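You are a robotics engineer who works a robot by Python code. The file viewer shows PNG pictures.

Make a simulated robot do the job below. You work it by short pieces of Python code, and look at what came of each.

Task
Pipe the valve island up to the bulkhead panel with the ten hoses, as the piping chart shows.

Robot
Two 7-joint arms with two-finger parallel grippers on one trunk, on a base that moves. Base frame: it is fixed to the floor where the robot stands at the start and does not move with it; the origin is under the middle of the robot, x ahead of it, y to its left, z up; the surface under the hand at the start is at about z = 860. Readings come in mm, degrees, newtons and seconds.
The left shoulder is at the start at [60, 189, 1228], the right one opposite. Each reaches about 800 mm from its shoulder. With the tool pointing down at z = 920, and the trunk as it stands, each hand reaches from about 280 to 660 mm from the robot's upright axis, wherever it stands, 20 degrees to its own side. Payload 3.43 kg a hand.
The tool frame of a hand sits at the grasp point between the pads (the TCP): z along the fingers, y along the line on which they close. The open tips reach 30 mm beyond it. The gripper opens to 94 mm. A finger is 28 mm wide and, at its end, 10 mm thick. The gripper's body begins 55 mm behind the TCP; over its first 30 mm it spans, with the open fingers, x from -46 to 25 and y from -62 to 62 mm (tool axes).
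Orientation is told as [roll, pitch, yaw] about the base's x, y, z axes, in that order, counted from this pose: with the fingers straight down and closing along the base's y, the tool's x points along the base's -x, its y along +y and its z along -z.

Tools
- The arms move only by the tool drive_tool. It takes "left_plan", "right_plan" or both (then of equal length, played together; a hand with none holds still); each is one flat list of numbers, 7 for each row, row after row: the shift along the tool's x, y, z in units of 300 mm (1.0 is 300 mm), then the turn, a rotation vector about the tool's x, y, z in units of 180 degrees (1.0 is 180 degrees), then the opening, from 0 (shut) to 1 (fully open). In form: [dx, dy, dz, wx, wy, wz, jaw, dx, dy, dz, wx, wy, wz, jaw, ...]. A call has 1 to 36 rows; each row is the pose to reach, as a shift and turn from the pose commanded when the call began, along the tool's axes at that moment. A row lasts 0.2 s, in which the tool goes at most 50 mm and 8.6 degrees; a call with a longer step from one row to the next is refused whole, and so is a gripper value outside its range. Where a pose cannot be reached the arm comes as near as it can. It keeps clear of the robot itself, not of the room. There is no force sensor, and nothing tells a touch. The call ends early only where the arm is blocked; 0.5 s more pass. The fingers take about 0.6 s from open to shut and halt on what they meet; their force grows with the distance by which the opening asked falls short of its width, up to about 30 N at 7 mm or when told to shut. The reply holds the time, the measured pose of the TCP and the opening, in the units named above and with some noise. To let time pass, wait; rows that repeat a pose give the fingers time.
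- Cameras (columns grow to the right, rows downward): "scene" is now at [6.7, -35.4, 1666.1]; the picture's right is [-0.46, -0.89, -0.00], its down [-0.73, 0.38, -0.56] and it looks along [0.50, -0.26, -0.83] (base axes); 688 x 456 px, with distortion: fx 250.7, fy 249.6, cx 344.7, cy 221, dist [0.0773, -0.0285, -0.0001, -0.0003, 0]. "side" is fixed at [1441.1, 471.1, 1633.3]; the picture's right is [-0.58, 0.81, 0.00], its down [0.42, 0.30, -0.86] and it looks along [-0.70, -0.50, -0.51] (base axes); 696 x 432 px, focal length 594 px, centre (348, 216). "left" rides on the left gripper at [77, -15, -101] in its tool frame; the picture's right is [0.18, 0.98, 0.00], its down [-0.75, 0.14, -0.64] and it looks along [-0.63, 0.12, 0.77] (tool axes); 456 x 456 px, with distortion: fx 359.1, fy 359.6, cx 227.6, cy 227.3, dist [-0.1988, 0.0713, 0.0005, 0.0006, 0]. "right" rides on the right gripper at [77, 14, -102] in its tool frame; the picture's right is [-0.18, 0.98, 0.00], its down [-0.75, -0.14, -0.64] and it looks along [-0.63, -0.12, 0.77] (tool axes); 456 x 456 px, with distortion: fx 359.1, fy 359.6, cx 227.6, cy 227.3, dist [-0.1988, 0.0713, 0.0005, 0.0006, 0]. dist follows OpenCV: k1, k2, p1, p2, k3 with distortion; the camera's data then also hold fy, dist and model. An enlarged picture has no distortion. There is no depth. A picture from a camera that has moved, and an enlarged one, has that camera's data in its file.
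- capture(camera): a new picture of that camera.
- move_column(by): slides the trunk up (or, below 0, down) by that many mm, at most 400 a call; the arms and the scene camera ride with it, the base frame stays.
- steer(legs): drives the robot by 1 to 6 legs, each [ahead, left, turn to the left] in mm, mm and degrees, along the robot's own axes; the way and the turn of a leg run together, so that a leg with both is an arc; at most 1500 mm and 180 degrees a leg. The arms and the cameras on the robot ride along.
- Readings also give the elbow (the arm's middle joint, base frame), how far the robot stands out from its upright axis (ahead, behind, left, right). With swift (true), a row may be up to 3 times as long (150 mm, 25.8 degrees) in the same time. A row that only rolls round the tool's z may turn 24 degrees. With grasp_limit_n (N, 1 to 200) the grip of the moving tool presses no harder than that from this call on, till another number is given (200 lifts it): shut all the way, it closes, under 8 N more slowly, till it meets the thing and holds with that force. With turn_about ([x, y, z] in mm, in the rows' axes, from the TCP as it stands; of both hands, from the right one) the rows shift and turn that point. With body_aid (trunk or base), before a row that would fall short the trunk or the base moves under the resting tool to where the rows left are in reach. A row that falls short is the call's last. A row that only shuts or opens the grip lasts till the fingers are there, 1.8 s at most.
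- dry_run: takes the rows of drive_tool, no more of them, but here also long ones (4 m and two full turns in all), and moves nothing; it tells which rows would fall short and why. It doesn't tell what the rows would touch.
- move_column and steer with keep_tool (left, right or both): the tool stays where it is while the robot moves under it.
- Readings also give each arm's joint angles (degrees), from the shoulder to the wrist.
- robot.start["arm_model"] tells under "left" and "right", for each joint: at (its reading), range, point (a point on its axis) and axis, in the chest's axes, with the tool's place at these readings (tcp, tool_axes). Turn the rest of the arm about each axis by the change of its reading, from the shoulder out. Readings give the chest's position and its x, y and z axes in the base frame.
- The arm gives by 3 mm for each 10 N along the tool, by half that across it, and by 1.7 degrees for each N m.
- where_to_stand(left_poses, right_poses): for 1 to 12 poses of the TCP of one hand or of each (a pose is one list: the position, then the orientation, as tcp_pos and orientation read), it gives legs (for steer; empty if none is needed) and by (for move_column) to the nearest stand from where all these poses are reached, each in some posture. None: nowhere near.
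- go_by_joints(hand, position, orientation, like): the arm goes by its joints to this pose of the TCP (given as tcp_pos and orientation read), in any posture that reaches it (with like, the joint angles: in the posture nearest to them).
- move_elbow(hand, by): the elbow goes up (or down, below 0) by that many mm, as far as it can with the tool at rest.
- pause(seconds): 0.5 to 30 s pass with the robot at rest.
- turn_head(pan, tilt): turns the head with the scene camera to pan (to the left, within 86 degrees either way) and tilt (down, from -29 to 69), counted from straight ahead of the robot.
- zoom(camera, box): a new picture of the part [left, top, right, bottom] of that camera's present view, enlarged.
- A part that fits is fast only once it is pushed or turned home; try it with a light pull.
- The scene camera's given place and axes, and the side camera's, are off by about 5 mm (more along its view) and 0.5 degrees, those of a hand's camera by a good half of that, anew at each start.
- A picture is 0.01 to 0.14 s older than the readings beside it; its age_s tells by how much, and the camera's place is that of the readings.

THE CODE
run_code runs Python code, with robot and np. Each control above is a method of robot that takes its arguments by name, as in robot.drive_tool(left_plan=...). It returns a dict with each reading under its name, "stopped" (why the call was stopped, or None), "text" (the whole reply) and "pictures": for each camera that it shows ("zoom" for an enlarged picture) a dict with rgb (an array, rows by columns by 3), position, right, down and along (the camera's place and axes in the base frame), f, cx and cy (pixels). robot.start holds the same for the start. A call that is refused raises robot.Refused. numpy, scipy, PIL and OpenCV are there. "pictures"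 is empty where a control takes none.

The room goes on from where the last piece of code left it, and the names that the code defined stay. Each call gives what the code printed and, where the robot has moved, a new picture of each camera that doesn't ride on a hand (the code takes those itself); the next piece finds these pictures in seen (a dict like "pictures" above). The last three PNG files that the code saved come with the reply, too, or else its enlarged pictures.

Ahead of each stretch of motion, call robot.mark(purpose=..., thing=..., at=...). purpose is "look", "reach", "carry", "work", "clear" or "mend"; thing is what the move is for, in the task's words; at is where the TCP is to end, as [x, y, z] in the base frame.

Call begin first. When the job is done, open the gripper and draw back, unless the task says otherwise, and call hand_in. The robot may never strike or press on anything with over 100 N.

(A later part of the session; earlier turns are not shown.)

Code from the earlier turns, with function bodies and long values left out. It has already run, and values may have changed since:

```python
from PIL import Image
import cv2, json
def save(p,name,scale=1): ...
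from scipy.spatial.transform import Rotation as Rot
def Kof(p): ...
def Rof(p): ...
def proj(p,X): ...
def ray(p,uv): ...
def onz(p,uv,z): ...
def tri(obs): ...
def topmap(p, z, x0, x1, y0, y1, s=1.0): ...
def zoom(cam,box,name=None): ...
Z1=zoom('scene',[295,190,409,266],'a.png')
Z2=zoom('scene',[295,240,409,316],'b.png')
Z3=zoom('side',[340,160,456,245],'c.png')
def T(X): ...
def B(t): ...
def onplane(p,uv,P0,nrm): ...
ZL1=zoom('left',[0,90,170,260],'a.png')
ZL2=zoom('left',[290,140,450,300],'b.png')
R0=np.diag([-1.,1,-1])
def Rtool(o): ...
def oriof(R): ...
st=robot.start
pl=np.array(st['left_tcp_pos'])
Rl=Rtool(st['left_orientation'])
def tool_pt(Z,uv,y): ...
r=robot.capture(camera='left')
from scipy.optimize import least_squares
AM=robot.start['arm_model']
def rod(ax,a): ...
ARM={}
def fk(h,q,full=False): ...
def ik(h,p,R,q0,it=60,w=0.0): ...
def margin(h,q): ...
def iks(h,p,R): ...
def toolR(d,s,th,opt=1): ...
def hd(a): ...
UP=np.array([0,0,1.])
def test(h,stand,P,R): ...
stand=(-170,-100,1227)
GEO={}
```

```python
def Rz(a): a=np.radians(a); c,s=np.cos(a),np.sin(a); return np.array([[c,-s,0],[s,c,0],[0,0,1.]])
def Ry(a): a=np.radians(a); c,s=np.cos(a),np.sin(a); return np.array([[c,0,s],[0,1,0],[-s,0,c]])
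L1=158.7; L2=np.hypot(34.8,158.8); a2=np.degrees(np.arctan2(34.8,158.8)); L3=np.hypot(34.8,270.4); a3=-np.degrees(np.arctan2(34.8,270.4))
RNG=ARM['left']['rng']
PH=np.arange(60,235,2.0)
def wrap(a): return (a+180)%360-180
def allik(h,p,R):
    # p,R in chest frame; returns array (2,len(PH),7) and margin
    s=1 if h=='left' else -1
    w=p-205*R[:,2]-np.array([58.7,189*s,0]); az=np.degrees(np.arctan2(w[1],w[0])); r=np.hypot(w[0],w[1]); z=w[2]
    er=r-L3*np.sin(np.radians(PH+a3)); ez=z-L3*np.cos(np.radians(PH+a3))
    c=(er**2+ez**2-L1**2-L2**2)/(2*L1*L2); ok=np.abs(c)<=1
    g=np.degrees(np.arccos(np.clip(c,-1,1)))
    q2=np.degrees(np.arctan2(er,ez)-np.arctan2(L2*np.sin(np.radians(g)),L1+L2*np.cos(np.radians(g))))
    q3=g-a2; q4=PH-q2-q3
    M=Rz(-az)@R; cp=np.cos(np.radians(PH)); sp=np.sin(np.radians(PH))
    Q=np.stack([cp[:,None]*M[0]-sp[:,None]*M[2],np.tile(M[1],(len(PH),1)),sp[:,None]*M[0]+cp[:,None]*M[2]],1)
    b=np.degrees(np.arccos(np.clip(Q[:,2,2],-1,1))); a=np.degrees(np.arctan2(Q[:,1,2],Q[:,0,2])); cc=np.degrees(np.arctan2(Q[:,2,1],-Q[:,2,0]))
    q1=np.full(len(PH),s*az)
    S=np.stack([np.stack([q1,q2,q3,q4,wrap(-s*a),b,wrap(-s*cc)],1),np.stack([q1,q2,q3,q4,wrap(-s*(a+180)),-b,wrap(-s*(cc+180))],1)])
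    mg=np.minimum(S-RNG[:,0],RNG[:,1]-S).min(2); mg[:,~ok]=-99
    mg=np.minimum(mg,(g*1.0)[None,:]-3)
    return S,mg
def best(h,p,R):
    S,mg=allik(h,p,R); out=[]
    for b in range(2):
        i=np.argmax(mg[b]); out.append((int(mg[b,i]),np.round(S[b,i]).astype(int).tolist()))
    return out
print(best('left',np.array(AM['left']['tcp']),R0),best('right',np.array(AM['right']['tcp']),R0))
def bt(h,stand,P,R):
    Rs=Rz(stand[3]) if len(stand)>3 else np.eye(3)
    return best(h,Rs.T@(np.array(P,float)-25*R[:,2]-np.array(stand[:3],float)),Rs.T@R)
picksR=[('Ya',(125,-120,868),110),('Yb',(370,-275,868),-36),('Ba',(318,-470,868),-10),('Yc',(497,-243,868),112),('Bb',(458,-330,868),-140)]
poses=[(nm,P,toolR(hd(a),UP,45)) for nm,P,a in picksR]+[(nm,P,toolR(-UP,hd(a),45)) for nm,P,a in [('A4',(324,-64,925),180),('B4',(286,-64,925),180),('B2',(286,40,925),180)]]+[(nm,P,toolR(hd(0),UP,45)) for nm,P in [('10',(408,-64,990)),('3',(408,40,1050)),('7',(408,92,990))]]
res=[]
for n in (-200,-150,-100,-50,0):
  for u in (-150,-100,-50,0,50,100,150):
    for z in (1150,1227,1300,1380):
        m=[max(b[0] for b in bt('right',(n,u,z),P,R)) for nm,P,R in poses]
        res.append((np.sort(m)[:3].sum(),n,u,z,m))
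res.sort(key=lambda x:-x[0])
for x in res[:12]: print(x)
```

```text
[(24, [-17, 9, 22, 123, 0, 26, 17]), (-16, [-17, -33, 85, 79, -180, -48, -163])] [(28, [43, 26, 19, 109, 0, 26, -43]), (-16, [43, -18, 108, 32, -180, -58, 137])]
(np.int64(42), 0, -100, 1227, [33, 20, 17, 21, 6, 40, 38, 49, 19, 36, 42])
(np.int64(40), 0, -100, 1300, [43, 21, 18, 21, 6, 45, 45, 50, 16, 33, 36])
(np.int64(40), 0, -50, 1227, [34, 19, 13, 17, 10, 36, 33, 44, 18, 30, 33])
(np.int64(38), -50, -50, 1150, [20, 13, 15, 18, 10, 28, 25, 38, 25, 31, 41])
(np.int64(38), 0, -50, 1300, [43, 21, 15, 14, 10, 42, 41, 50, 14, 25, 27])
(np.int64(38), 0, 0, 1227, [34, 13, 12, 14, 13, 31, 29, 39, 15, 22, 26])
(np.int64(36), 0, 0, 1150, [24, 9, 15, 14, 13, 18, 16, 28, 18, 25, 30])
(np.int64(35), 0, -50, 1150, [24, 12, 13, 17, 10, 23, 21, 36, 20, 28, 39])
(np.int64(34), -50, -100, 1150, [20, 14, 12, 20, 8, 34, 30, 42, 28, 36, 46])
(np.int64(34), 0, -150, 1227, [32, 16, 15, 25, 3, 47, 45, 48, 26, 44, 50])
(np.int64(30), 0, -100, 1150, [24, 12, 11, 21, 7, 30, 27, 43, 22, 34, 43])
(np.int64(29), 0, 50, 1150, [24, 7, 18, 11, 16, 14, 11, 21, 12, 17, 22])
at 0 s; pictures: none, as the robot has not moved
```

```python
poses=[(nm,P,toolR(hd(a),UP,45)) for nm,P,a in picksR]+[(nm,P,toolR(-UP,hd(a),45)) for nm,P,a in [('A4',(324,-64,925),180),('B4',(286,-64,925),180),('B2',(286,40,925),180)]]+[(nm,P,toolR(hd(0),UP,45)) for nm,P in [('10',(408,-64,990)),('3',(408,40,1050)),('7',(408,92,990))]]
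for stand in [(-120,-100,1227),(-120,-100,1150),(-120,-40,1227),(-120,-160,1227),(-60,-100,1227)]:
    print(stand)
    for nm,P,R in poses: print('  ',nm,bt('right',stand,P,R))
for P in [(250,330,-30),(280,300,-30),(334,105,-10)]:
    print(P,best('left',np.array(P,float),R0), best('left',np.array(P,float),toolR(hd(20),UP,30)@np.diag([-1,-1,1])))
```

```text
(-120, -100, 1227)
   Ya [(12, [-4, 51, 36, 109, 90, 43, -23]), (20, [-4, 62, 18, 120, -85, -43, 151])]
   Yb [(16, [-20, 30, 78, 59, -110, 39, -19]), (12, [-20, 28, 82, 54, 73, -38, 158])]
   Ba [(11, [35, 23, 83, 68, 152, 40, 4]), (0, [35, 67, 7, 122, -20, -60, 172])]
   Yc [(-99, [10, 131, -12, -59, 55, 132, 93]), (-99, [10, 131, -12, -59, -125, -132, -87])]
   Bb [(-99, [-6, 130, -12, -58, -51, 149, -73]), (-99, [-6, 130, -12, -58, 129, -149, 107])]
   A4 [(14, [-45, 16, 78, 68, -117, 34, 157]), (51, [-45, 35, 44, 95, 50, -41, -7])]
   B4 [(10, [-51, 10, 84, 70, -113, 37, 159]), (47, [-51, 32, 47, 99, 52, -44, -2])]
   B2 [(16, [-61, 28, 69, 58, -90, 38, 142]), (49, [-61, 39, 45, 78, 80, -39, -25])]
   10 [(28, [-36, 19, 61, 70, -109, 26, -42]), (34, [-36, 19, 61, 70, 71, -26, 138])]
   3 [(23, [-47, 41, 16, 85, -84, 31, -60]), (46, [-47, 28, 44, 64, 106, -32, 109])]
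   7 [(20, [-51, 53, 19, 68, -78, 34, -63]), (45, [-51, 46, 37, 53, 107, -35, 110])]
(-120, -100, 1150)
   Ya [(12, [-4, 48, 13, 133, 88, 43, -20]), (11, [-4, 48, 13, 133, -92, -43, 160])]
   Yb [(18, [-20, 13, 76, 71, -102, 37, -28]), (18, [-20, 13, 76, 71, 78, -37, 152])]
   Ba [(15, [35, 6, 79, 83, 148, 34, 9]), (4, [35, 0, 88, 77, -35, -31, -167])]
   Yc [(-99, [10, 125, -12, -52, 55, 132, 93]), (-99, [10, 125, -12, -52, -125, -132, -87])]
   Bb [(-99, [-6, 123, -12, -51, -51, 149, -73]), (-99, [-6, 123, -12, -51, 129, -149, 107])]
   A4 [(22, [-45, 5, 69, 83, -108, 32, 147]), (40, [-45, 23, 39, 104, 58, -36, -17])]
   B4 [(19, [-51, 2, 68, 90, -108, 35, 153]), (37, [-51, 20, 40, 110, 60, -39, -12])]
   B2 [(16, [-61, 25, 45, 84, -90, 38, 142]), (46, [-61, 29, 38, 89, 87, -38, -35])]
   10 [(30, [-36, 14, 47, 83, -96, 25, -56]), (38, [-36, 22, 32, 94, 75, -26, 134])]
   3 [(21, [-47, 33, 13, 86, -69, 34, -78]), (41, [-47, 23, 34, 70, 117, -35, 95])]
   7 [(18, [-51, 43, 20, 69, -67, 37, -76]), (46, [-51, 36, 37, 55, 117, -38, 98])]
(-120, -40, 1227)
   Ya [(16, [10, 64, 13, 123, 81, 38, -29]), (20, [10, 64, 13, 123, -99, -38, 151])]
   Yb [(16, [-9, 29, 75, 65, -126, 39, -11]), (8, [-9, 25, 85, 56, 58, -36, 163])]
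   Ba [(17, [44, 30, 75, 65, 139, 37, 9]), (6, [44, 23, 88, 52, -47, -33, -163])]
   Yc [(-99, [15, 130, -12, -58, 55, 136, 89]), (-99, [15, 130, -12, -58, -125, -136, -91])]
   Bb [(-99, [0, 130, -12, -58, -53, 146, -78]), (-99, [0, 130, -12, -58, 127, -146, 102])]
   A4 [(6, [-37, 8, 85, 73, -132, 35, 165]), (45, [-37, 30, 50, 100, 37, -45, 0])]
   B4 [(2, [-42, 3, 88, 79, -130, 38, 169]), (40, [-42, 30, 49, 107, 38, -50, 5])]
   B2 [(16, [-56, 19, 73, 69, -106, 37, 155]), (50, [-56, 35, 44, 92, 63, -41, -10])]
   10 [(30, [-28, 13, 65, 76, -127, 25, -30]), (24, [-28, 10, 70, 71, 57, -24, 146])]
   3 [(27, [-41, 23, 41, 80, -92, 28, -56]), (41, [-41, 27, 33, 86, 84, -28, 128])]
   7 [(24, [-46, 40, 35, 71, -91, 31, -52]), (48, [-46, 36, 42, 65, 92, -31, 124])]
(-120, -160, 1227)
   Ya [(10, [-17, 30, 71, 82, 89, 45, -3]), (16, [-17, 63, 15, 120, -75, -47, 155])]
   Yb [(14, [-30, 32, 79, 49, -93, 40, -29]), (17, [-30, 33, 75, 54, 85, -40, 154])]
   Ba [(-1, [23, 13, 96, 65, 165, 39, 2]), (-2, [23, 66, 12, 125, -10, -67, 175])]
   Yc [(-99, [4, 132, -12, -59, 54, 129, 96]), (-99, [4, 132, -12, -59, -126, -129, -84])]
   Bb [(-99, [-11, 129, -12, -57, -49, 153, -67]), (-99, [-11, 129, -12, -57, 131, -153, 113])]
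   A4 [(20, [-52, 24, 72, 60, -101, 35, 146]), (50, [-52, 39, 42, 85, 66, -38, -18])]
   B4 [(17, [-57, 19, 77, 62, -99, 37, 148]), (51, [-57, 37, 42, 90, 67, -40, -13])]
   B2 [(15, [-65, 53, 26, 77, -89, 40, 145]), (51, [-65, 45, 42, 64, 96, -40, -41])]
   10 [(26, [-43, 26, 58, 60, -90, 29, -56]), (42, [-43, 29, 52, 65, 86, -29, 128])]
   3 [(18, [-52, 49, 12, 72, -70, 36, -73]), (46, [-52, 38, 39, 50, 117, -39, 98])]
   7 [(14, [-55, 66, 8, 56, -64, 40, -77]), (35, [-55, 60, 26, 40, 120, -42, 98])]
(-60, -100, 1227)
   Ya [(11, [-5, 25, 78, 91, 90, 43, -20]), (31, [-5, 50, 43, 115, -76, -45, 140])]
   Yb [(11, [-25, 24, 80, 71, -116, 43, -5]), (9, [-25, 64, 13, 119, 49, -54, -163])]
   Ba [(8, [44, 19, 86, 77, 147, 47, -2]), (7, [44, 66, 12, 128, -25, -68, 165])]
   Yc [(-99, [11, 136, -12, -63, 55, 133, 92]), (-99, [11, 136, -12, -63, -125, -133, -88])]
   Bb [(-99, [-6, 134, -12, -62, -51, 150, -72]), (-99, [-6, 134, -12, -62, 129, -150, 108])]
   A4 [(9, [-54, 8, 85, 73, -112, 38, 161]), (45, [-54, 30, 49, 100, 54, -45, 0])]
   B4 [(6, [-61, 3, 89, 76, -107, 40, 164]), (42, [-61, 30, 50, 105, 58, -47, 5])]
   B2 [(13, [-69, 26, 66, 68, -89, 41, 151]), (50, [-69, 39, 41, 88, 82, -42, -17])]
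   10 [(24, [-42, 11, 66, 79, -112, 31, -32]), (24, [-42, 11, 66, 79, 68, -31, 148])]
   3 [(20, [-53, 34, 19, 94, -88, 34, -49]), (42, [-53, 25, 39, 81, 97, -35, 124])]
   7 [(18, [-57, 50, 15, 83, -85, 37, -48]), (50, [-57, 38, 42, 62, 103, -37, 122])]
(250, 330, -30) [(3, [36, -12, 12, 128, 0, 52, -36]), (-16, [36, -32, 46, 106, -180, -60, 144])] [(-7, [48, -20, -1, 154, 37, 23, -59]), (-7, [48, -20, -1, 154, -143, -23, 121])]
(280, 300, -30) [(3, [27, -10, 12, 126, 0, 52, -27]), (-16, [27, -31, 46, 104, -180, -60, 153])] [(-5, [31, -21, 2, 152, 19, 17, -28]), (-5, [31, -21, 2, 152, -161, -17, 152])]
(334, 105, -10) [(-1, [-17, 4, -4, 124, 0, 56, 17]), (-16, [-17, -33, 62, 81, -180, -70, -163])] [(3, [-34, -14, 10, 134, -40, 38, 83]), (3, [-34, -14, 10, 134, 140, -38, -97])]
at 0 s; pictures: none, as the robot has not moved
```

```python
from scipy.spatial.transform import Slerp
from scipy.ndimage import gaussian_filter1d
CMD={'left':[np.array([333.3,105.6,1069.]),R0.copy(),1.0],'right':[np.array([322.,-433.5,1024.]),R0.copy(),1.0]}
LAST=dict(robot.start)
def ang(Ra,Rb): return np.degrees(np.linalg.norm(Rot.from_matrix(Ra.T@Rb).as_rotvec()))
def dense(wps,vl=40.,va=7.5,k=12):
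    # wps: list of (p,R,jaw[,speed factor]) -> dense samples, k per row of time
    P=[wps[0][0]];Q=[wps[0][1]];J=[wps[0][2]]
    for a,b in zip(wps[:-1],wps[1:]):
        f=b[3] if len(b)>3 else 1.0
        c=max(np.linalg.norm(b[0]-a[0])/vl,ang(a[1],b[1])/va,1e-3)/f; n=max(1,int(round(c*k)))
        rv=Rot.from_matrix(a[1].T@b[1]).as_rotvec()
        for i in range(1,n+1):
            t=i/n; P.append(a[0]+(b[0]-a[0])*t); Q.append(a[1]@Rot.from_rotvec(rv*t).as_matrix()); J.append(a[2]+(b[2]-a[2])*t)
    return np.array(P),np.array(Q),np.array(J)
def smooth(P,Q,J,k=12,sig=0.6,n=None):
    pad=int(2.5*sig*k)+1
    ex=lambda A: np.concatenate([np.repeat(A[:1],pad,0),A,np.repeat(A[-1:],pad,0)])
    P,Q,J=[gaussian_filter1d(ex(A),sig*k,axis=0,mode='nearest',truncate=2.4) for A in (P,Q,J)]
    i0=int(pad*0.45); i1=len(P)-1-int(pad*0.25)
    if n is None: n=max(1,int(np.ceil((i1-i0)/k)))
    idx=np.round(np.linspace(i0,i1,n+1)[1:]).astype(int); idx[-1]=len(P)-1
    out=[]
    for i in idx:
        u,s,vt=np.linalg.svd(Q[i]); out.append((P[i],u@vt,float(np.clip(J[i],0,1))))
    return out
def path(h,wps,n=None,sig=0.6,**kw):
    return smooth(*dense([tuple(CMD[h])]+list(wps),**kw),sig=sig,n=n)
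def rows(h,ps):
    p0,Rc,_=CMD[h]; out=[]
    for p,R,j in ps:
        out+=list(Rc.T@(p-p0)/300)+list(Rot.from_matrix(Rc.T@R).as_rotvec()/np.pi)+[float(j)]
    return [float(x) for x in out]
def dry(**ps):
    r=robot.dry_run(**{h+'_plan':rows(h,v) for h,v in ps.items()}); return r
def go(left=None,right=None,quiet=False,**kw):
    global LAST
    ps={h:v for h,v in (('left',left),('right',right)) if v}
    r=robot.drive_tool(**{h+'_plan':rows(h,v) for h,v in ps.items()},**kw); LAST=r
    for h,v in ps.items():
        CMD[h]=[v[-1][0].copy(),v[-1][1].copy(),v[-1][2]]
        m=np.array(r[h+'_tcp_pos']); Rm=Rtool(r[h+'_orientation'])
        if r['stopped']: CMD[h][0]=m; CMD[h][1]=Rm
        if not quiet: print(h,'T',T(m),'err(T)',T(m-v[-1][0]),'rot',np.degrees(T(Rot.from_matrix(Rm@v[-1][1].T).as_rotvec())),'w',r[h+'_width'],'q',r[h+'_joint angles'],'t',r['clock'])
    if r['stopped']: print('STOPPED',r['text'])
    return r
pL=path('left',[(np.array([255,330,1085.]),Rz(35)@R0,1.0),(np.array([110,480,1090.]),Rz(70)@R0,1.0)])
pR=path('right',[(np.array([322,-433.5,1160.]),R0,1.0)],n=len(pL))
print(len(pL)); r=dry(left=pL,right=pR); print(r)
```

```text
14
{'stopped': None, 'text': 'every row is in reach', 'every row is in reach': '', 'pictures': {}}
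at 0 s; pictures: scene, side
```

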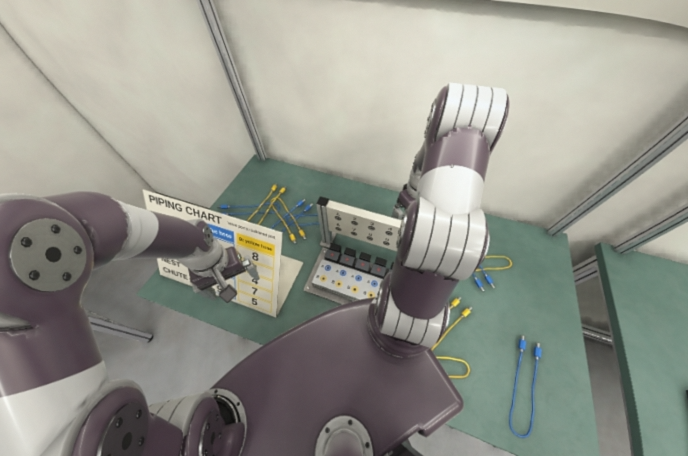

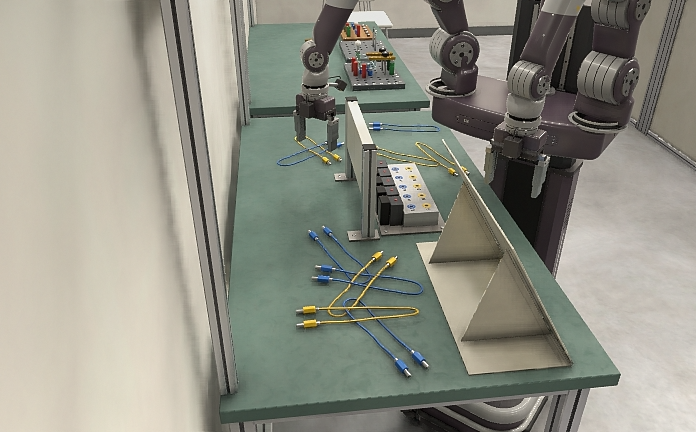

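```python
robot.mark(purpose='look',thing='piping chart and valve island',at=[110,480,1090])
r=go(left=pL,right=pR)
def steer_to(n,u,head=-47.2,**kw):
    global LAST
    x,y,h0=LAST['robot x, y, heading']; c=LAST['chest position']; ax=np.array(LAST['chest axes'][0])
    h0=np.degrees(np.arctan2(ax[1],ax[0]))
    d=B([n,u,0])-np.array([c[0],c[1],0]); t=wrap(head-h0)
    v=Rz(-h0-t/2)@d/np.sinc(np.radians(t/2)/np.pi)
    r=robot.steer(legs=[[float(v[0]),float(v[1]),float(t)]],**kw); LAST=r; sync(r)
    print('chest T',T(r['chest position']),r['robot x, y, heading'],r['stopped']); return r
def sync(r):
    for h in CMD:
        CMD[h][0]=np.array(r[h+'_tcp_pos']); CMD[h][1]=Rtool(r[h+'_orientation'])
r=steer_to(-120,-100)
print(r['text'])
r=robot.turn_head(pan=8,tilt=56); LAST=r
print(r['text'])
```

```text
left T [-278.3  407.9 1092.1] err(T) [-0.8  1.   2.1] rot [ 0.  -0.2  0.2] w 94.2 q [80.2, 5.0, 25.0, 117.7, 0.3, 32.5, -10.2] t 3.3
right T [ 535.3  -57.4 1160.1] err(T) [-1.5  0.9  0.1] rot [-0.1  0.1 -0.1] w 94.1 q [43.0, 6.0, 23.4, 99.4, 0.0, 51.3, -43.0] t 3.3
chest T [-119.5 -102.2 1227.5] [-159.2, 20.2, -47.2] None
clock: 6.0
left_tcp_pos: [272.0, 263.6, 1089.4]
left_orientation: [0.0, 0.1, 23.1]
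left_width: 94.2
left_joint angles: [80.0, 5.0, 25.1, 117.7, 0.2, 32.3, -10.0]
left_elbow: [128.8, 169.6, 1506.4]
right_tcp_pos: [-255.2, -511.2, 1159.3]
right_orientation: [0.0, 0.2, -47.2]
right_width: 94.1
right_joint angles: [43.0, 6.0, 23.4, 99.4, 0.0, 51.3, -43.0]
right_elbow: [-253.3, -277.1, 1504.2]
trunk travel left (down, up): [-800.0, 190.0]
robot x, y, heading: [-159.2, 20.2, -47.2]
stands out: [376.0, 260.0, 530.0, 494.0]
chest position: [-156.2, 18.2, 1227.5]
chest axes: [[0.6808, -0.7324, -0.0008], [0.7324, 0.6808, -0.0003], [0.0008, -0.0004, 1.0]]
head pan, tilt: [-27.5, 55.8]
clock: 7.5
left_tcp_pos: [271.5, 264.0, 1089.6]
left_orientation: [0.0, 0.0, 23.1]
left_width: 94.2
left_joint angles: [80.0, 5.0, 25.1, 117.7, 0.2, 32.3, -10.0]
left_elbow: [128.8, 169.6, 1506.4]
right_tcp_pos: [-255.5, -510.9, 1159.4]
right_orientation: [0.0, 0.2, -47.2]
right_width: 94.1
right_joint angles: [43.0, 6.0, 23.4, 99.4, 0.0, 51.3, -43.0]
right_elbow: [-254.6, -278.1, 1507.8]
trunk travel left (down, up): [-800.0, 190.0]
robot x, y, heading: [-159.2, 20.2, -47.2]
stands out: [375.0, 260.0, 530.0, 494.0]
chest position: [-156.7, 18.5, 1227.5]
chest axes: [[0.6811, -0.7322, -0.0003], [0.7322, 0.6811, -0.0001], [0.0003, -0.0001, 1.0]]
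head pan, tilt: [8.0, 56.0]
at 7 s; pictures: scene, side
```

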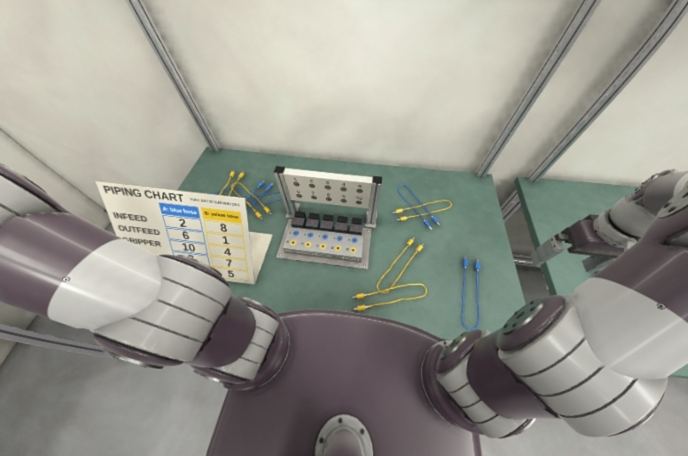

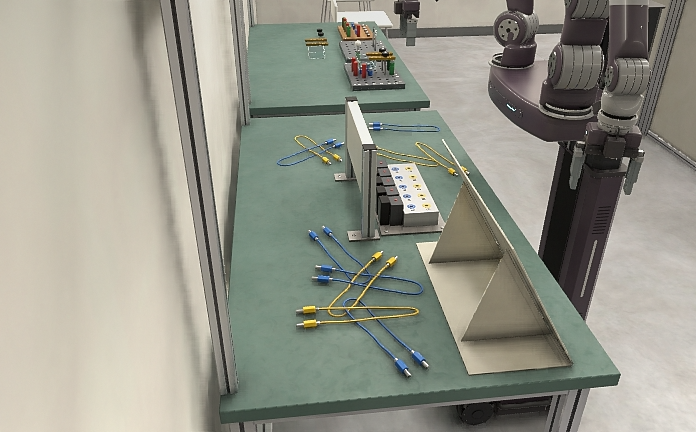

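```python
S1=seen['scene']
Y1=zoom('scene',[90,175,260,290],'a.png')
Y2=zoom('scene',[268,200,382,276],'b.png')
Y3=zoom('scene',[270,155,384,231],'c.png')
print(T(Y1['position']),T(Y2['position']),T(S1['position']))
```

```text
[-107.6  -92.  1665.9] [-107.6  -92.  1665.9] [-107.6  -92.  1665.9]
at 7 s; pictures: a.png, b.png, c.png
```

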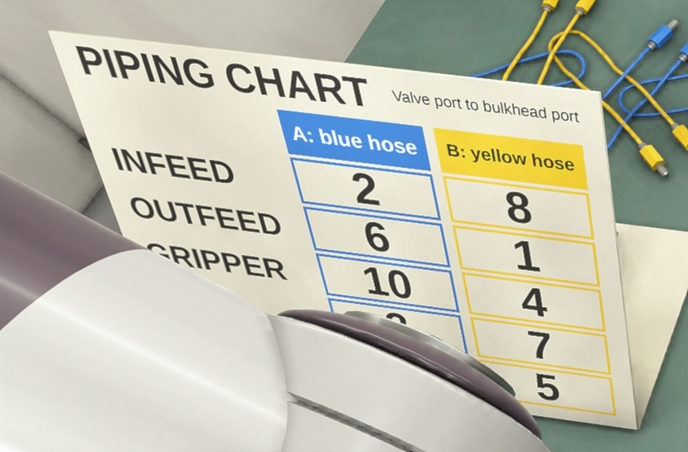

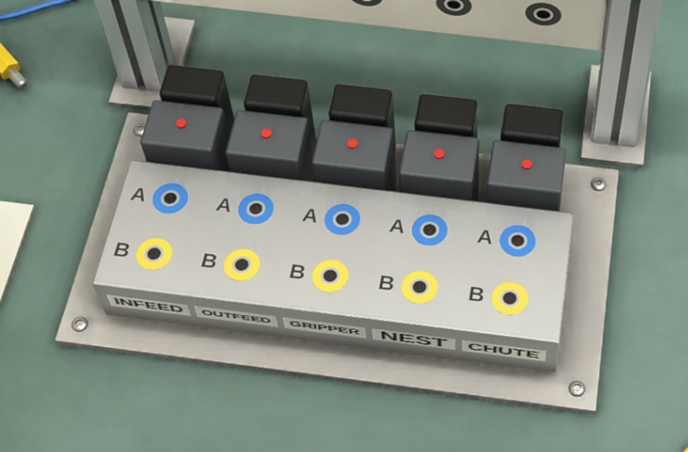

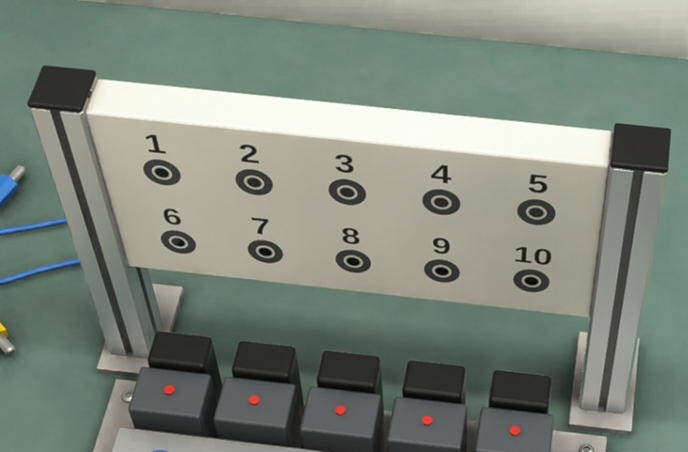

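```python
from scipy.ndimage import map_coordinates, gaussian_filter
PORT={}
for i in range(5):
    PORT['A%d'%i]=np.array([324,143.7-52*i,907.3]); PORT['B%d'%i]=np.array([286,143.7-52*i,907.3])
    PORT[i+1]=np.array([426,143.7-52*i,1051.]); PORT[i+6]=np.array([426,143.7-52*i,990.])
def pbasis(k): return (np.array([0,-1.,0]),np.array([-1.,0,0])) if isinstance(k,str) else (np.array([0,-1.,0]),np.array([0,0,-1.]))
def rect(p,C,e1,e2,half=16,s=8):
    g=np.arange(-half*s,half*s+1)/s; a,b=np.meshgrid(g,g)
    P=C+a.reshape(-1,1)*e1+b.reshape(-1,1)*e2
    uv=proj(p,B(P)).astype(np.float32)
    return cv2.remap(p['rgb'],uv[:,0].reshape(a.shape),uv[:,1].reshape(a.shape),cv2.INTER_CUBIC)
ims=[[rect(Y2,PORT[k],*pbasis(k),half=20,s=3) for k in ['A0','A2','A4','B0','B4']],[rect(Y3,PORT[k],*pbasis(k),half=20,s=3) for k in [1,3,5,6,10]],[rect(Z3,PORT[k],*pbasis(k),half=20,s=3) for k in ['A0','A2','A4','B0','B4']],[rect(Z1,PORT[k],*pbasis(k),half=20,s=3) for k in [1,3,4,6,9]]]
Image.fromarray(np.vstack([np.hstack(x) for x in ims])).resize((1210,968)).save('a.png')
Y4=zoom('scene',[345,225,500,335],'b.png')
Y5=zoom('scene',[375,170,489,246],'c.png')
```

```text
at 7 s; pictures: a.png, b.png, c.png
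```

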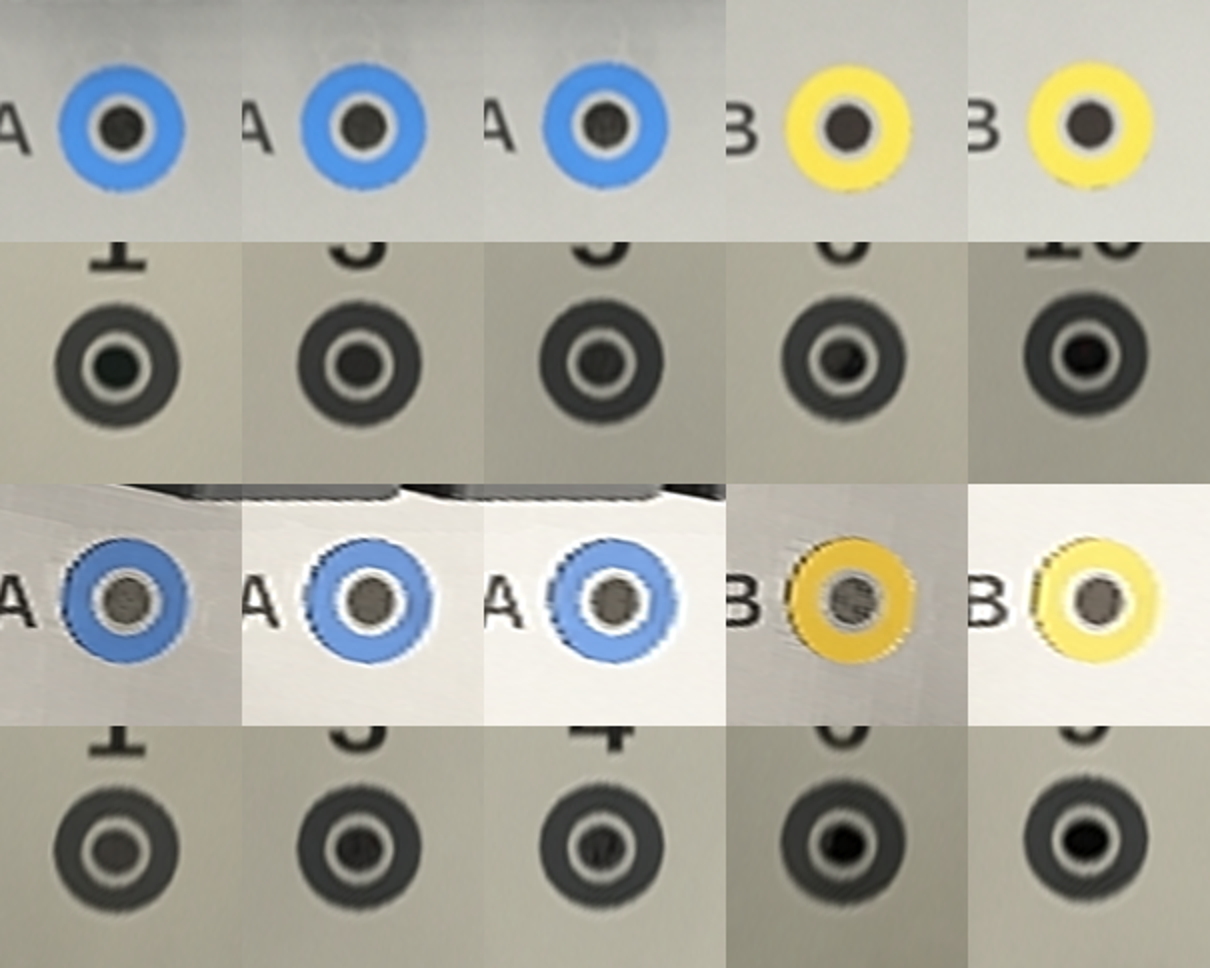

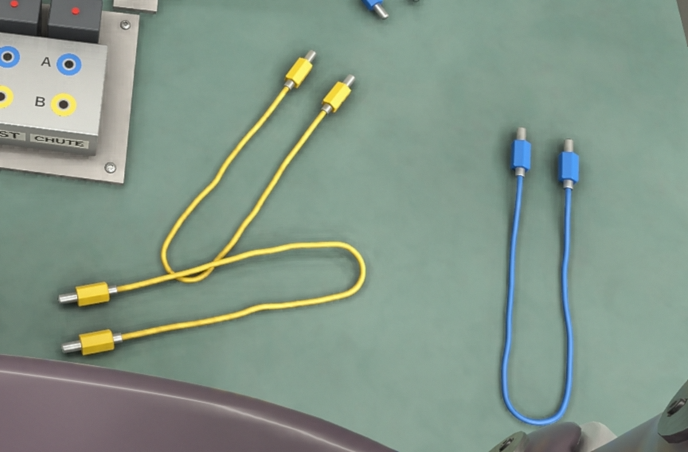

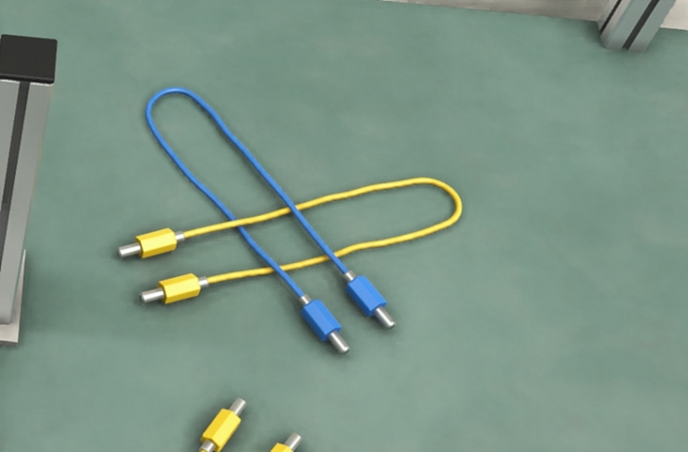

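```python
def findport(p,k,C=None,search=4,minfrac=0.35):
    # returns pixel of the ring centre, offset in plane, inlier fraction
    C=PORT[k] if C is None else C; e1,e2=pbasis(k); s=8; half=14+search
    uv=proj(p,B(C))[0]; H,W=p['rgb'].shape[:2]
    if (B(C)-p['position'])@p['along']<20 or not(8<uv[0]<W-8 and 8<uv[1]<H-8): return None
    im=rect(p,C,e1,e2,half,s).astype(np.float32)
    if isinstance(k,str):
        f=(im[...,2]-im[...,0]) if k[0]=='A' else ((im[...,0]+im[...,1])/2-im[...,2])
    else: f=-im.mean(2)
    f=gaussian_filter(f,1.5); gy,gx=np.gradient(f)
    th=np.linspace(0,2*np.pi,72,endpoint=False); cs,sn=np.cos(th),np.sin(th); c0=half*s
    def samp(A,x,y): return map_coordinates(A,[c0+y*s,c0+x*s],order=1,mode='nearest')
    g=np.arange(-search,search+.01,0.25); X,Y=np.meshgrid(g,g); sc=0
    for r,sg in ((10.5,-1),(5.6,1)):
        x=X[...,None]+r*cs; y=Y[...,None]+r*sn
        sc=sc+np.clip(sg*(samp(gx,x,y)*cs+samp(gy,x,y)*sn),-4,8).mean(-1)
    i=np.unravel_index(np.argmax(sc),sc.shape); c=np.array([X[i],Y[i]])
    for it in range(2):
        A=[];b=[]
        for j,(r,sg) in enumerate(((10.5,-1),(5.6,1))):
            d=np.arange(-0.9,0.91,0.05); x=c[0]+(r+d[:,None])*cs; y=c[1]+(r+d[:,None])*sn
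            G=sg*(samp(gx,x,y)*cs+samp(gy,x,y)*sn); m=G.max(0); am=G.argmax(0)
            Wt=np.clip(G-0.6*m,0,None); dd=(Wt*d[:,None]).sum(0)/(Wt.sum(0)+1e-9)
            ok=(m>1.8)&(am>1)&(am<len(d)-2)
            for t in np.where(ok)[0]: A.append([cs[t],sn[t],1]); b.append(dd[t])
        if len(A)<144*minfrac: return None
        A=np.array(A); b=np.array(b); A=np.vstack([A,[0,0,1.5]]); b=np.r_[b,0]; w=np.ones(len(b))
        for _ in range(8):
            x=np.linalg.lstsq(A*w[:,None],b*w,rcond=None)[0]; e=A@x-b; w=1/np.sqrt(1+(e/0.2)**2)
        c=c+x[:2]
    fr=(np.abs(e)<0.4).sum()/144
    if fr<minfrac: return None
    return proj(p,B(C+c[0]*e1+c[1]*e2))[0],c,fr
OBS=[]
for nm,p,ks in [('s0',Z1,range(1,11)),('s0',Z2,[k for k in PORT if isinstance(k,str)]),('s1',Y3,range(1,11)),('s1',Y2,[k for k in PORT if isinstance(k,str)]),('d',Z3,[k for k in PORT if isinstance(k,str)])]:
    for k in ks:
        f=findport(p,k)
        if f: OBS.append((nm,p,k,f[0])); print(nm,k,np.round(f[1],2).tolist(),round(f[2],2),end=' | ')
    print()
def corr(p,x):
    # x: shift (mm) and turn (deg) in the camera's own axes
    q=dict(p); R=Rof(p); q['position']=p['position']+R.T@x[:3]; R2=(R.T@Rot.from_rotvec(np.radians(x[3:6])).as_matrix()).T
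    q['right'],q['down'],q['along']=R2; return q
def model(f):
    P={}; Rm=Rz(f[3]); o=np.array([324+f[0],39.7+f[1],907.3+f[2]])
    for i in range(5):
        P['A%d'%i]=o+Rm@[0,104-52*i,0]; P['B%d'%i]=o+Rm@[-38,104-52*i,0]
        P[i+1]=o+Rm@[102+f[4],(2-i)*f[8]+f[5],143.7+f[6]]; P[i+6]=o+Rm@[102+f[4],(2-i)*f[8]+f[5],143.7+f[6]-f[7]]
    return P
def resid(x):
    P=model(x[:9]); r=[]
    for nm,p,k,uv in OBS:
        c=x[9:15] if nm[0]=='s' else x[15:21]
        if nm=='s1': c=c+x[21:27]
        r+=list((proj(corr(p,c),B(P[k]))[0]-uv)/0.3)
    sg=np.array([3,3,4,.3,.3,.3]); return np.r_[r,x[9:15]/sg,x[15:21]/sg,x[21:27]/np.array([.7,.7,.7,.07,.07,.07])]
x0=np.zeros(27); x0[7]=61; x0[8]=52
sol=least_squares(resid,x0,loss='soft_l1'); np.set_printoptions(precision=2)
print(sol.x[:9],'\n',sol.x[9:15],sol.x[15:21],sol.x[21:], np.std(sol.fun))
print(np.sqrt(np.diag(np.linalg.inv(sol.jac.T@sol.jac)))[:9])
```

```text
s0 1 [-0.76, 0.6] 0.95 | s0 2 [-0.68, 0.4] 0.98 | s0 3 [-0.59, 0.17] 0.95 | s0 4 [-0.54, -0.05] 0.94 | s0 6 [-0.66, -0.64] 0.91 | s0 7 [-0.56, -0.87] 0.88 | s0 8 [-0.5, -1.07] 0.91 | s0 9 [-0.5, -1.32] 0.95 | 
s0 A0 [-0.31, 0.94] 1.01 | s0 B0 [-0.24, 0.91] 1.01 | s0 A1 [-0.32, 0.79] 1.01 | s0 B1 [-0.28, 0.76] 1.01 | s0 A2 [-0.33, 0.67] 1.01 | s0 B2 [-0.28, 0.64] 1.01 | s0 A3 [-0.34, 0.52] 1.01 | s0 B3 [-0.3, 0.49] 0.88 | 
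s1 1 [-0.66, 0.63] 0.99 | s1 2 [-0.61, 0.46] 1.01 | s1 3 [-0.6, 0.27] 1.01 | s1 4 [-0.57, 0.09] 1.01 | s1 5 [-0.58, -0.08] 1.01 | s1 6 [-0.54, -0.54] 1.0 | s1 7 [-0.51, -0.74] 0.95 | s1 8 [-0.47, -0.91] 1.0 | s1 9 [-0.5, -1.13] 1.0 | s1 10 [-0.5, -1.35] 0.97 | 
s1 A0 [0.12, 1.27] 1.01 | s1 B0 [0.2, 1.26] 1.01 | s1 A1 [0.1, 1.11] 1.01 | s1 B1 [0.18, 1.14] 1.01 | s1 A2 [0.1, 0.99] 1.01 | s1 B2 [0.17, 1.0] 1.01 | s1 A3 [0.11, 0.84] 1.01 | s1 B3 [0.19, 0.86] 1.01 | s1 A4 [0.14, 0.7] 1.01 | s1 B4 [0.19, 0.73] 1.01 | 
d A0 [0.9, -0.59] 1.01 | d B0 [0.82, -0.69] 1.01 | d A1 [1.02, -0.58] 1.01 | d B1 [0.93, -0.68] 1.01 | d A2 [1.15, -0.59] 0.97 | d B2 [1.06, -0.68] 1.01 | d A3 [1.31, -0.61] 0.99 | d B3 [1.16, -0.69] 1.01 | d A4 [1.5, -0.56] 0.99 | d B4 [1.33, -0.66] 0.96 | 
[-1.15  0.21 -1.    0.04 -0.4  -0.16  1.42 59.68 51.85] 
 [ 0.29  0.41  0.97 -0.04 -0.01  0.09] [ 0.23 -0.42 -1.14 -0.08  0.06 -0.1 ] [-0.03 -0.14 -0.17  0.01 -0.02  0.03] 0.184593579661837
[2.98 2.4  3.   0.14 0.7  0.16 0.81 0.27 0.07]
at 7 s; pictures: none, as the robot has not moved
```

```python
FX=sol.x[:9].copy(); FX[7]=60; FX[8]=52; PORT.update(model(FX))
CAL={'scene':sol.x[9:15].copy(),'side':sol.x[15:21].copy(),'left':np.zeros(6),'right':np.zeros(6)}
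FR1=zoom('right',[60,160,160,260]); FR2=zoom('right',[310,115,410,215])
FL1=zoom('left',[50,105,150,205]); FL2=zoom('left',[285,145,385,245])
Image.fromarray(np.hstack([FR1['rgb'],FR2['rgb']])).resize((1368,684),Image.LANCZOS).save('a.png')
Image.fromarray(np.hstack([FL1['rgb'],FL2['rgb']])).resize((1368,684),Image.LANCZOS).save('b.png')
for h,Z in (('right',FR1),('left',FL1)):
    Rm=Rtool(LAST[h+'_orientation']); print(h,Rm.T@(Z['position']-LAST[h+'_tcp_pos']),np.round(Rof(Z)@Rm,4).tolist())
for h in ('left','right'): print(h, Rtool(st[h+'_orientation']).T@(0*UP))
```

```text
right [  76.3    15.13 -101.63] [[-0.1824, 0.9832, -0.0017], [-0.7526, -0.1407, -0.6433], [-0.6328, -0.116, 0.7656]]
left [  75.95  -13.92 -101.6 ] [[0.1842, 0.9829, 0.0013], [-0.7543, 0.1422, -0.6409], [-0.6302, 0.1171, 0.7676]]
left [0. 0. 0.]
right [0. 0. 0.]
at 7 s; pictures: a.png, b.png
```

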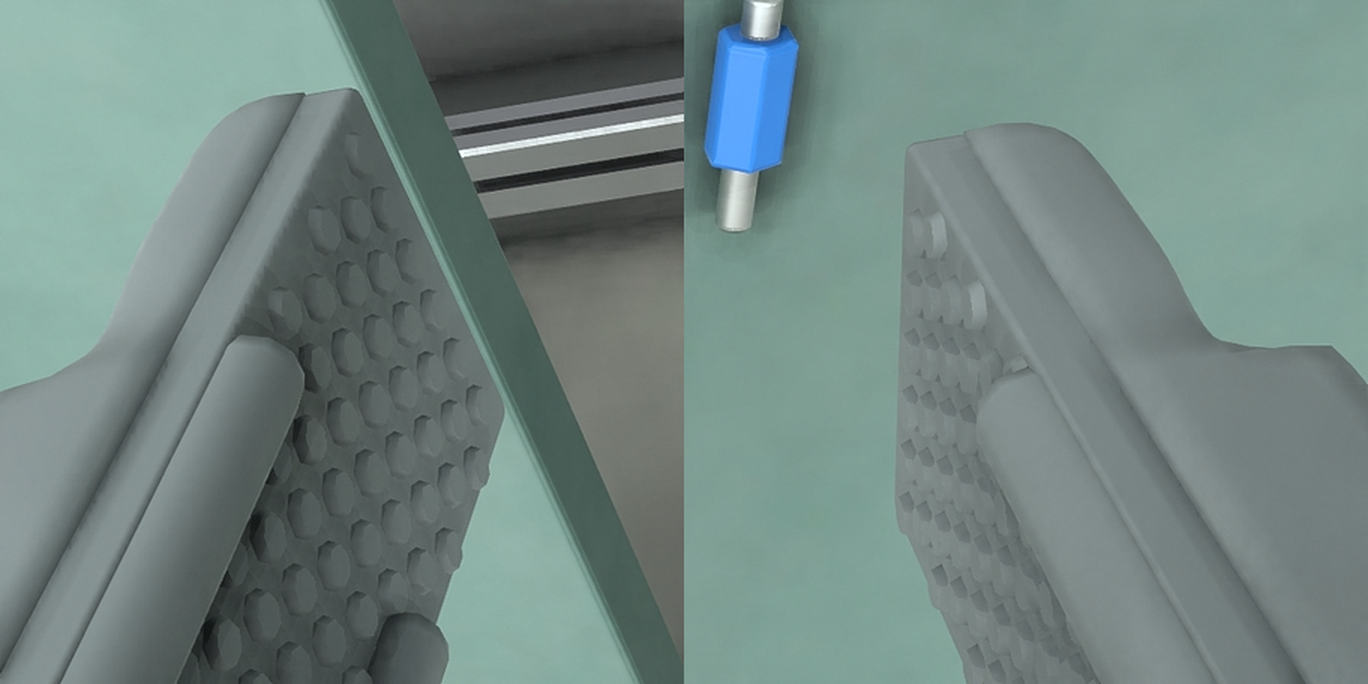

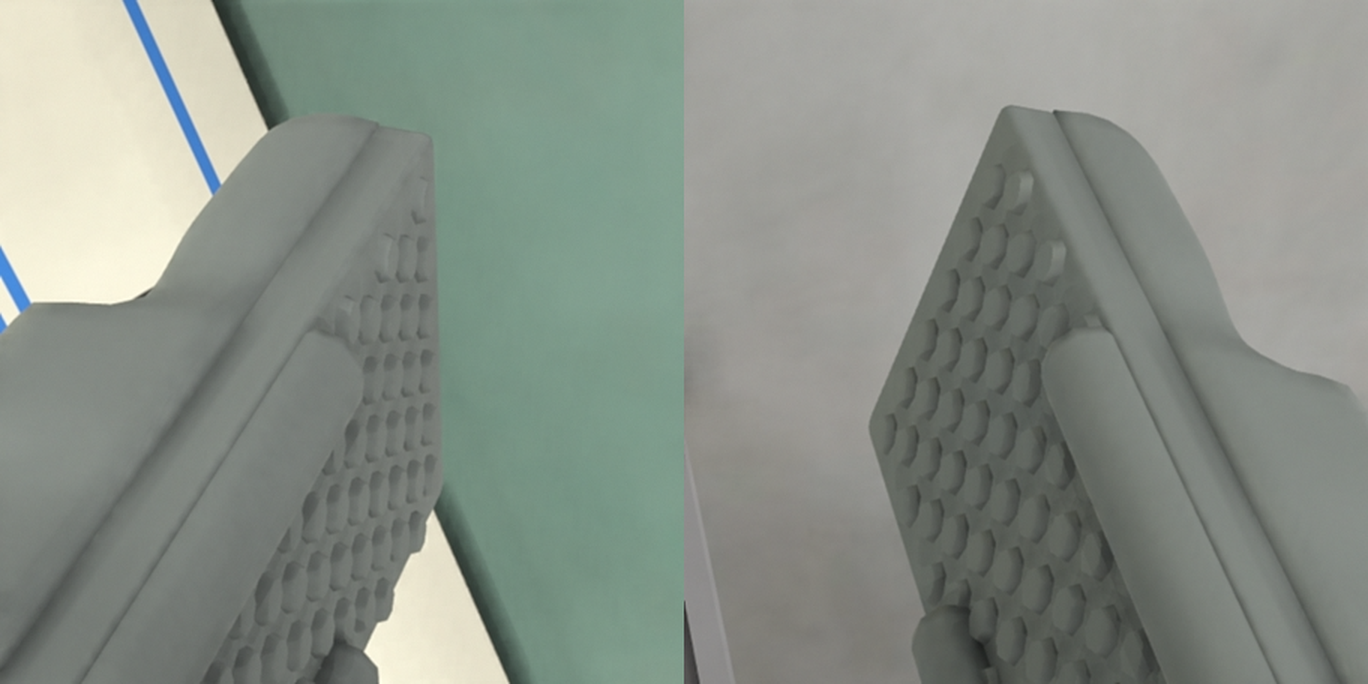

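```python
MOUNT={}
for h,s in (('left',1),('right',-1)):
    d=dict(position=np.array([76.6,-14.5*s,-101.4]),right=np.array([0.1835*s,0.983,0]),down=np.array([-0.754,0.141*s,-0.6415]),along=np.array([-0.6306,0.1177*s,0.767]))
    d['right'],d['down'],d['along']=Rof(d); MOUNT[h]=d
def intool(h,p,cal=True):
    q=dict(p); q.update(MOUNT[h]); return corr(q,CAL[h]) if cal else q
def toolof(h,p):
    R=Rof(p).T@Rof(MOUNT[h]); return p['position']-R@MOUNT[h]['position'],R
FO=[('right',FR1,(358,89),1,-1),('right',FR1,(504,412),-1,-1),('right',FR2,(223,144),1,1),('right',FR2,(213,522),-1,1),
    ('left',FL1,(432,134),1,-1),('left',FL1,(441,490),-1,-1),('left',FL2,(322,106),1,1),('left',FL2,(185,427),-1,1)]
def rf(x):
    r=[]
    for h,p,uv,sx,sy in FO:
        c=x[3:9] if h=='right' else x[9:15]
        r+=list((proj(corr(intool(h,p,False),c),[sx*x[0],sy*x[1],x[2]])[0]-np.array(uv)/1.5)/2.0)
    sg=np.array([2,2,2,.25,.25,.25])
    return np.r_[r,(x[0]-13)/1,(x[1]-47.6)/0.5,(x[2]-30)/0.4,x[3:9]/sg,x[9:15]/sg]
s2=least_squares(rf,np.r_[13,47.6,30,np.zeros(12)]); print(s2.x[:3],s2.x[3:9],s2.x[9:15],s2.fun[:16])
CAL['right']=s2.x[3:9].copy(); CAL['left']=s2.x[9:15].copy()
for h in ('left','right'): print(h,intool(h,FR1)['position'])
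def cal(cam,p): return corr(p,CAL[cam])
def look(cam,PT,mm=70,name=None):
    # zoom centred on the T-point PT, about mm wide at least; returns the calibrated picture
    base=robot.capture(camera=cam)['pictures'][cam]; c=cal(cam,base); X=B(PT)
    uv=proj(c,X)[0]; H,W=base['rgb'].shape[:2]; dist=(X-c['position'])@c['along']
    hh=max(H/12,mm/2*base['f']/dist); hw=hh*W/H
    u=np.clip(uv[0],hw,W-hw); v=np.clip(uv[1],hh,H-hh)
    p=zoom(cam,[max(0,u-hw),max(0,v-hh),min(W,u+hw),min(H,v+hh)]); q=cal(cam,p); q['raw']=p; q['cam']=cam
    if name: save(q,name)
    return q
Bs=look('scene',[320,-470,868],name='a.png'); Bd=look('side',[320,-470,868],name='b.png'); Bh=look('right',[320,-470,868],110,name='c.png')
```

```text
[13.66 47.32 29.98] [-0.51 -4.16  3.07  0.2  -0.07 -0.29] [ 2.89  1.94 -4.2  -0.08  0.15 -0.06] [-0.41 -0.65  0.6   1.11  0.18  1.37 -0.36 -2.13 -0.15 -0.05 -0.01  0.26  0.46 -0.47 -0.17  0.42]
left [  78.31  -11.88 -105.86]
right [ 77.89  14.23 -96.38]
at 7 s; pictures: a.png, b.png, c.png
```

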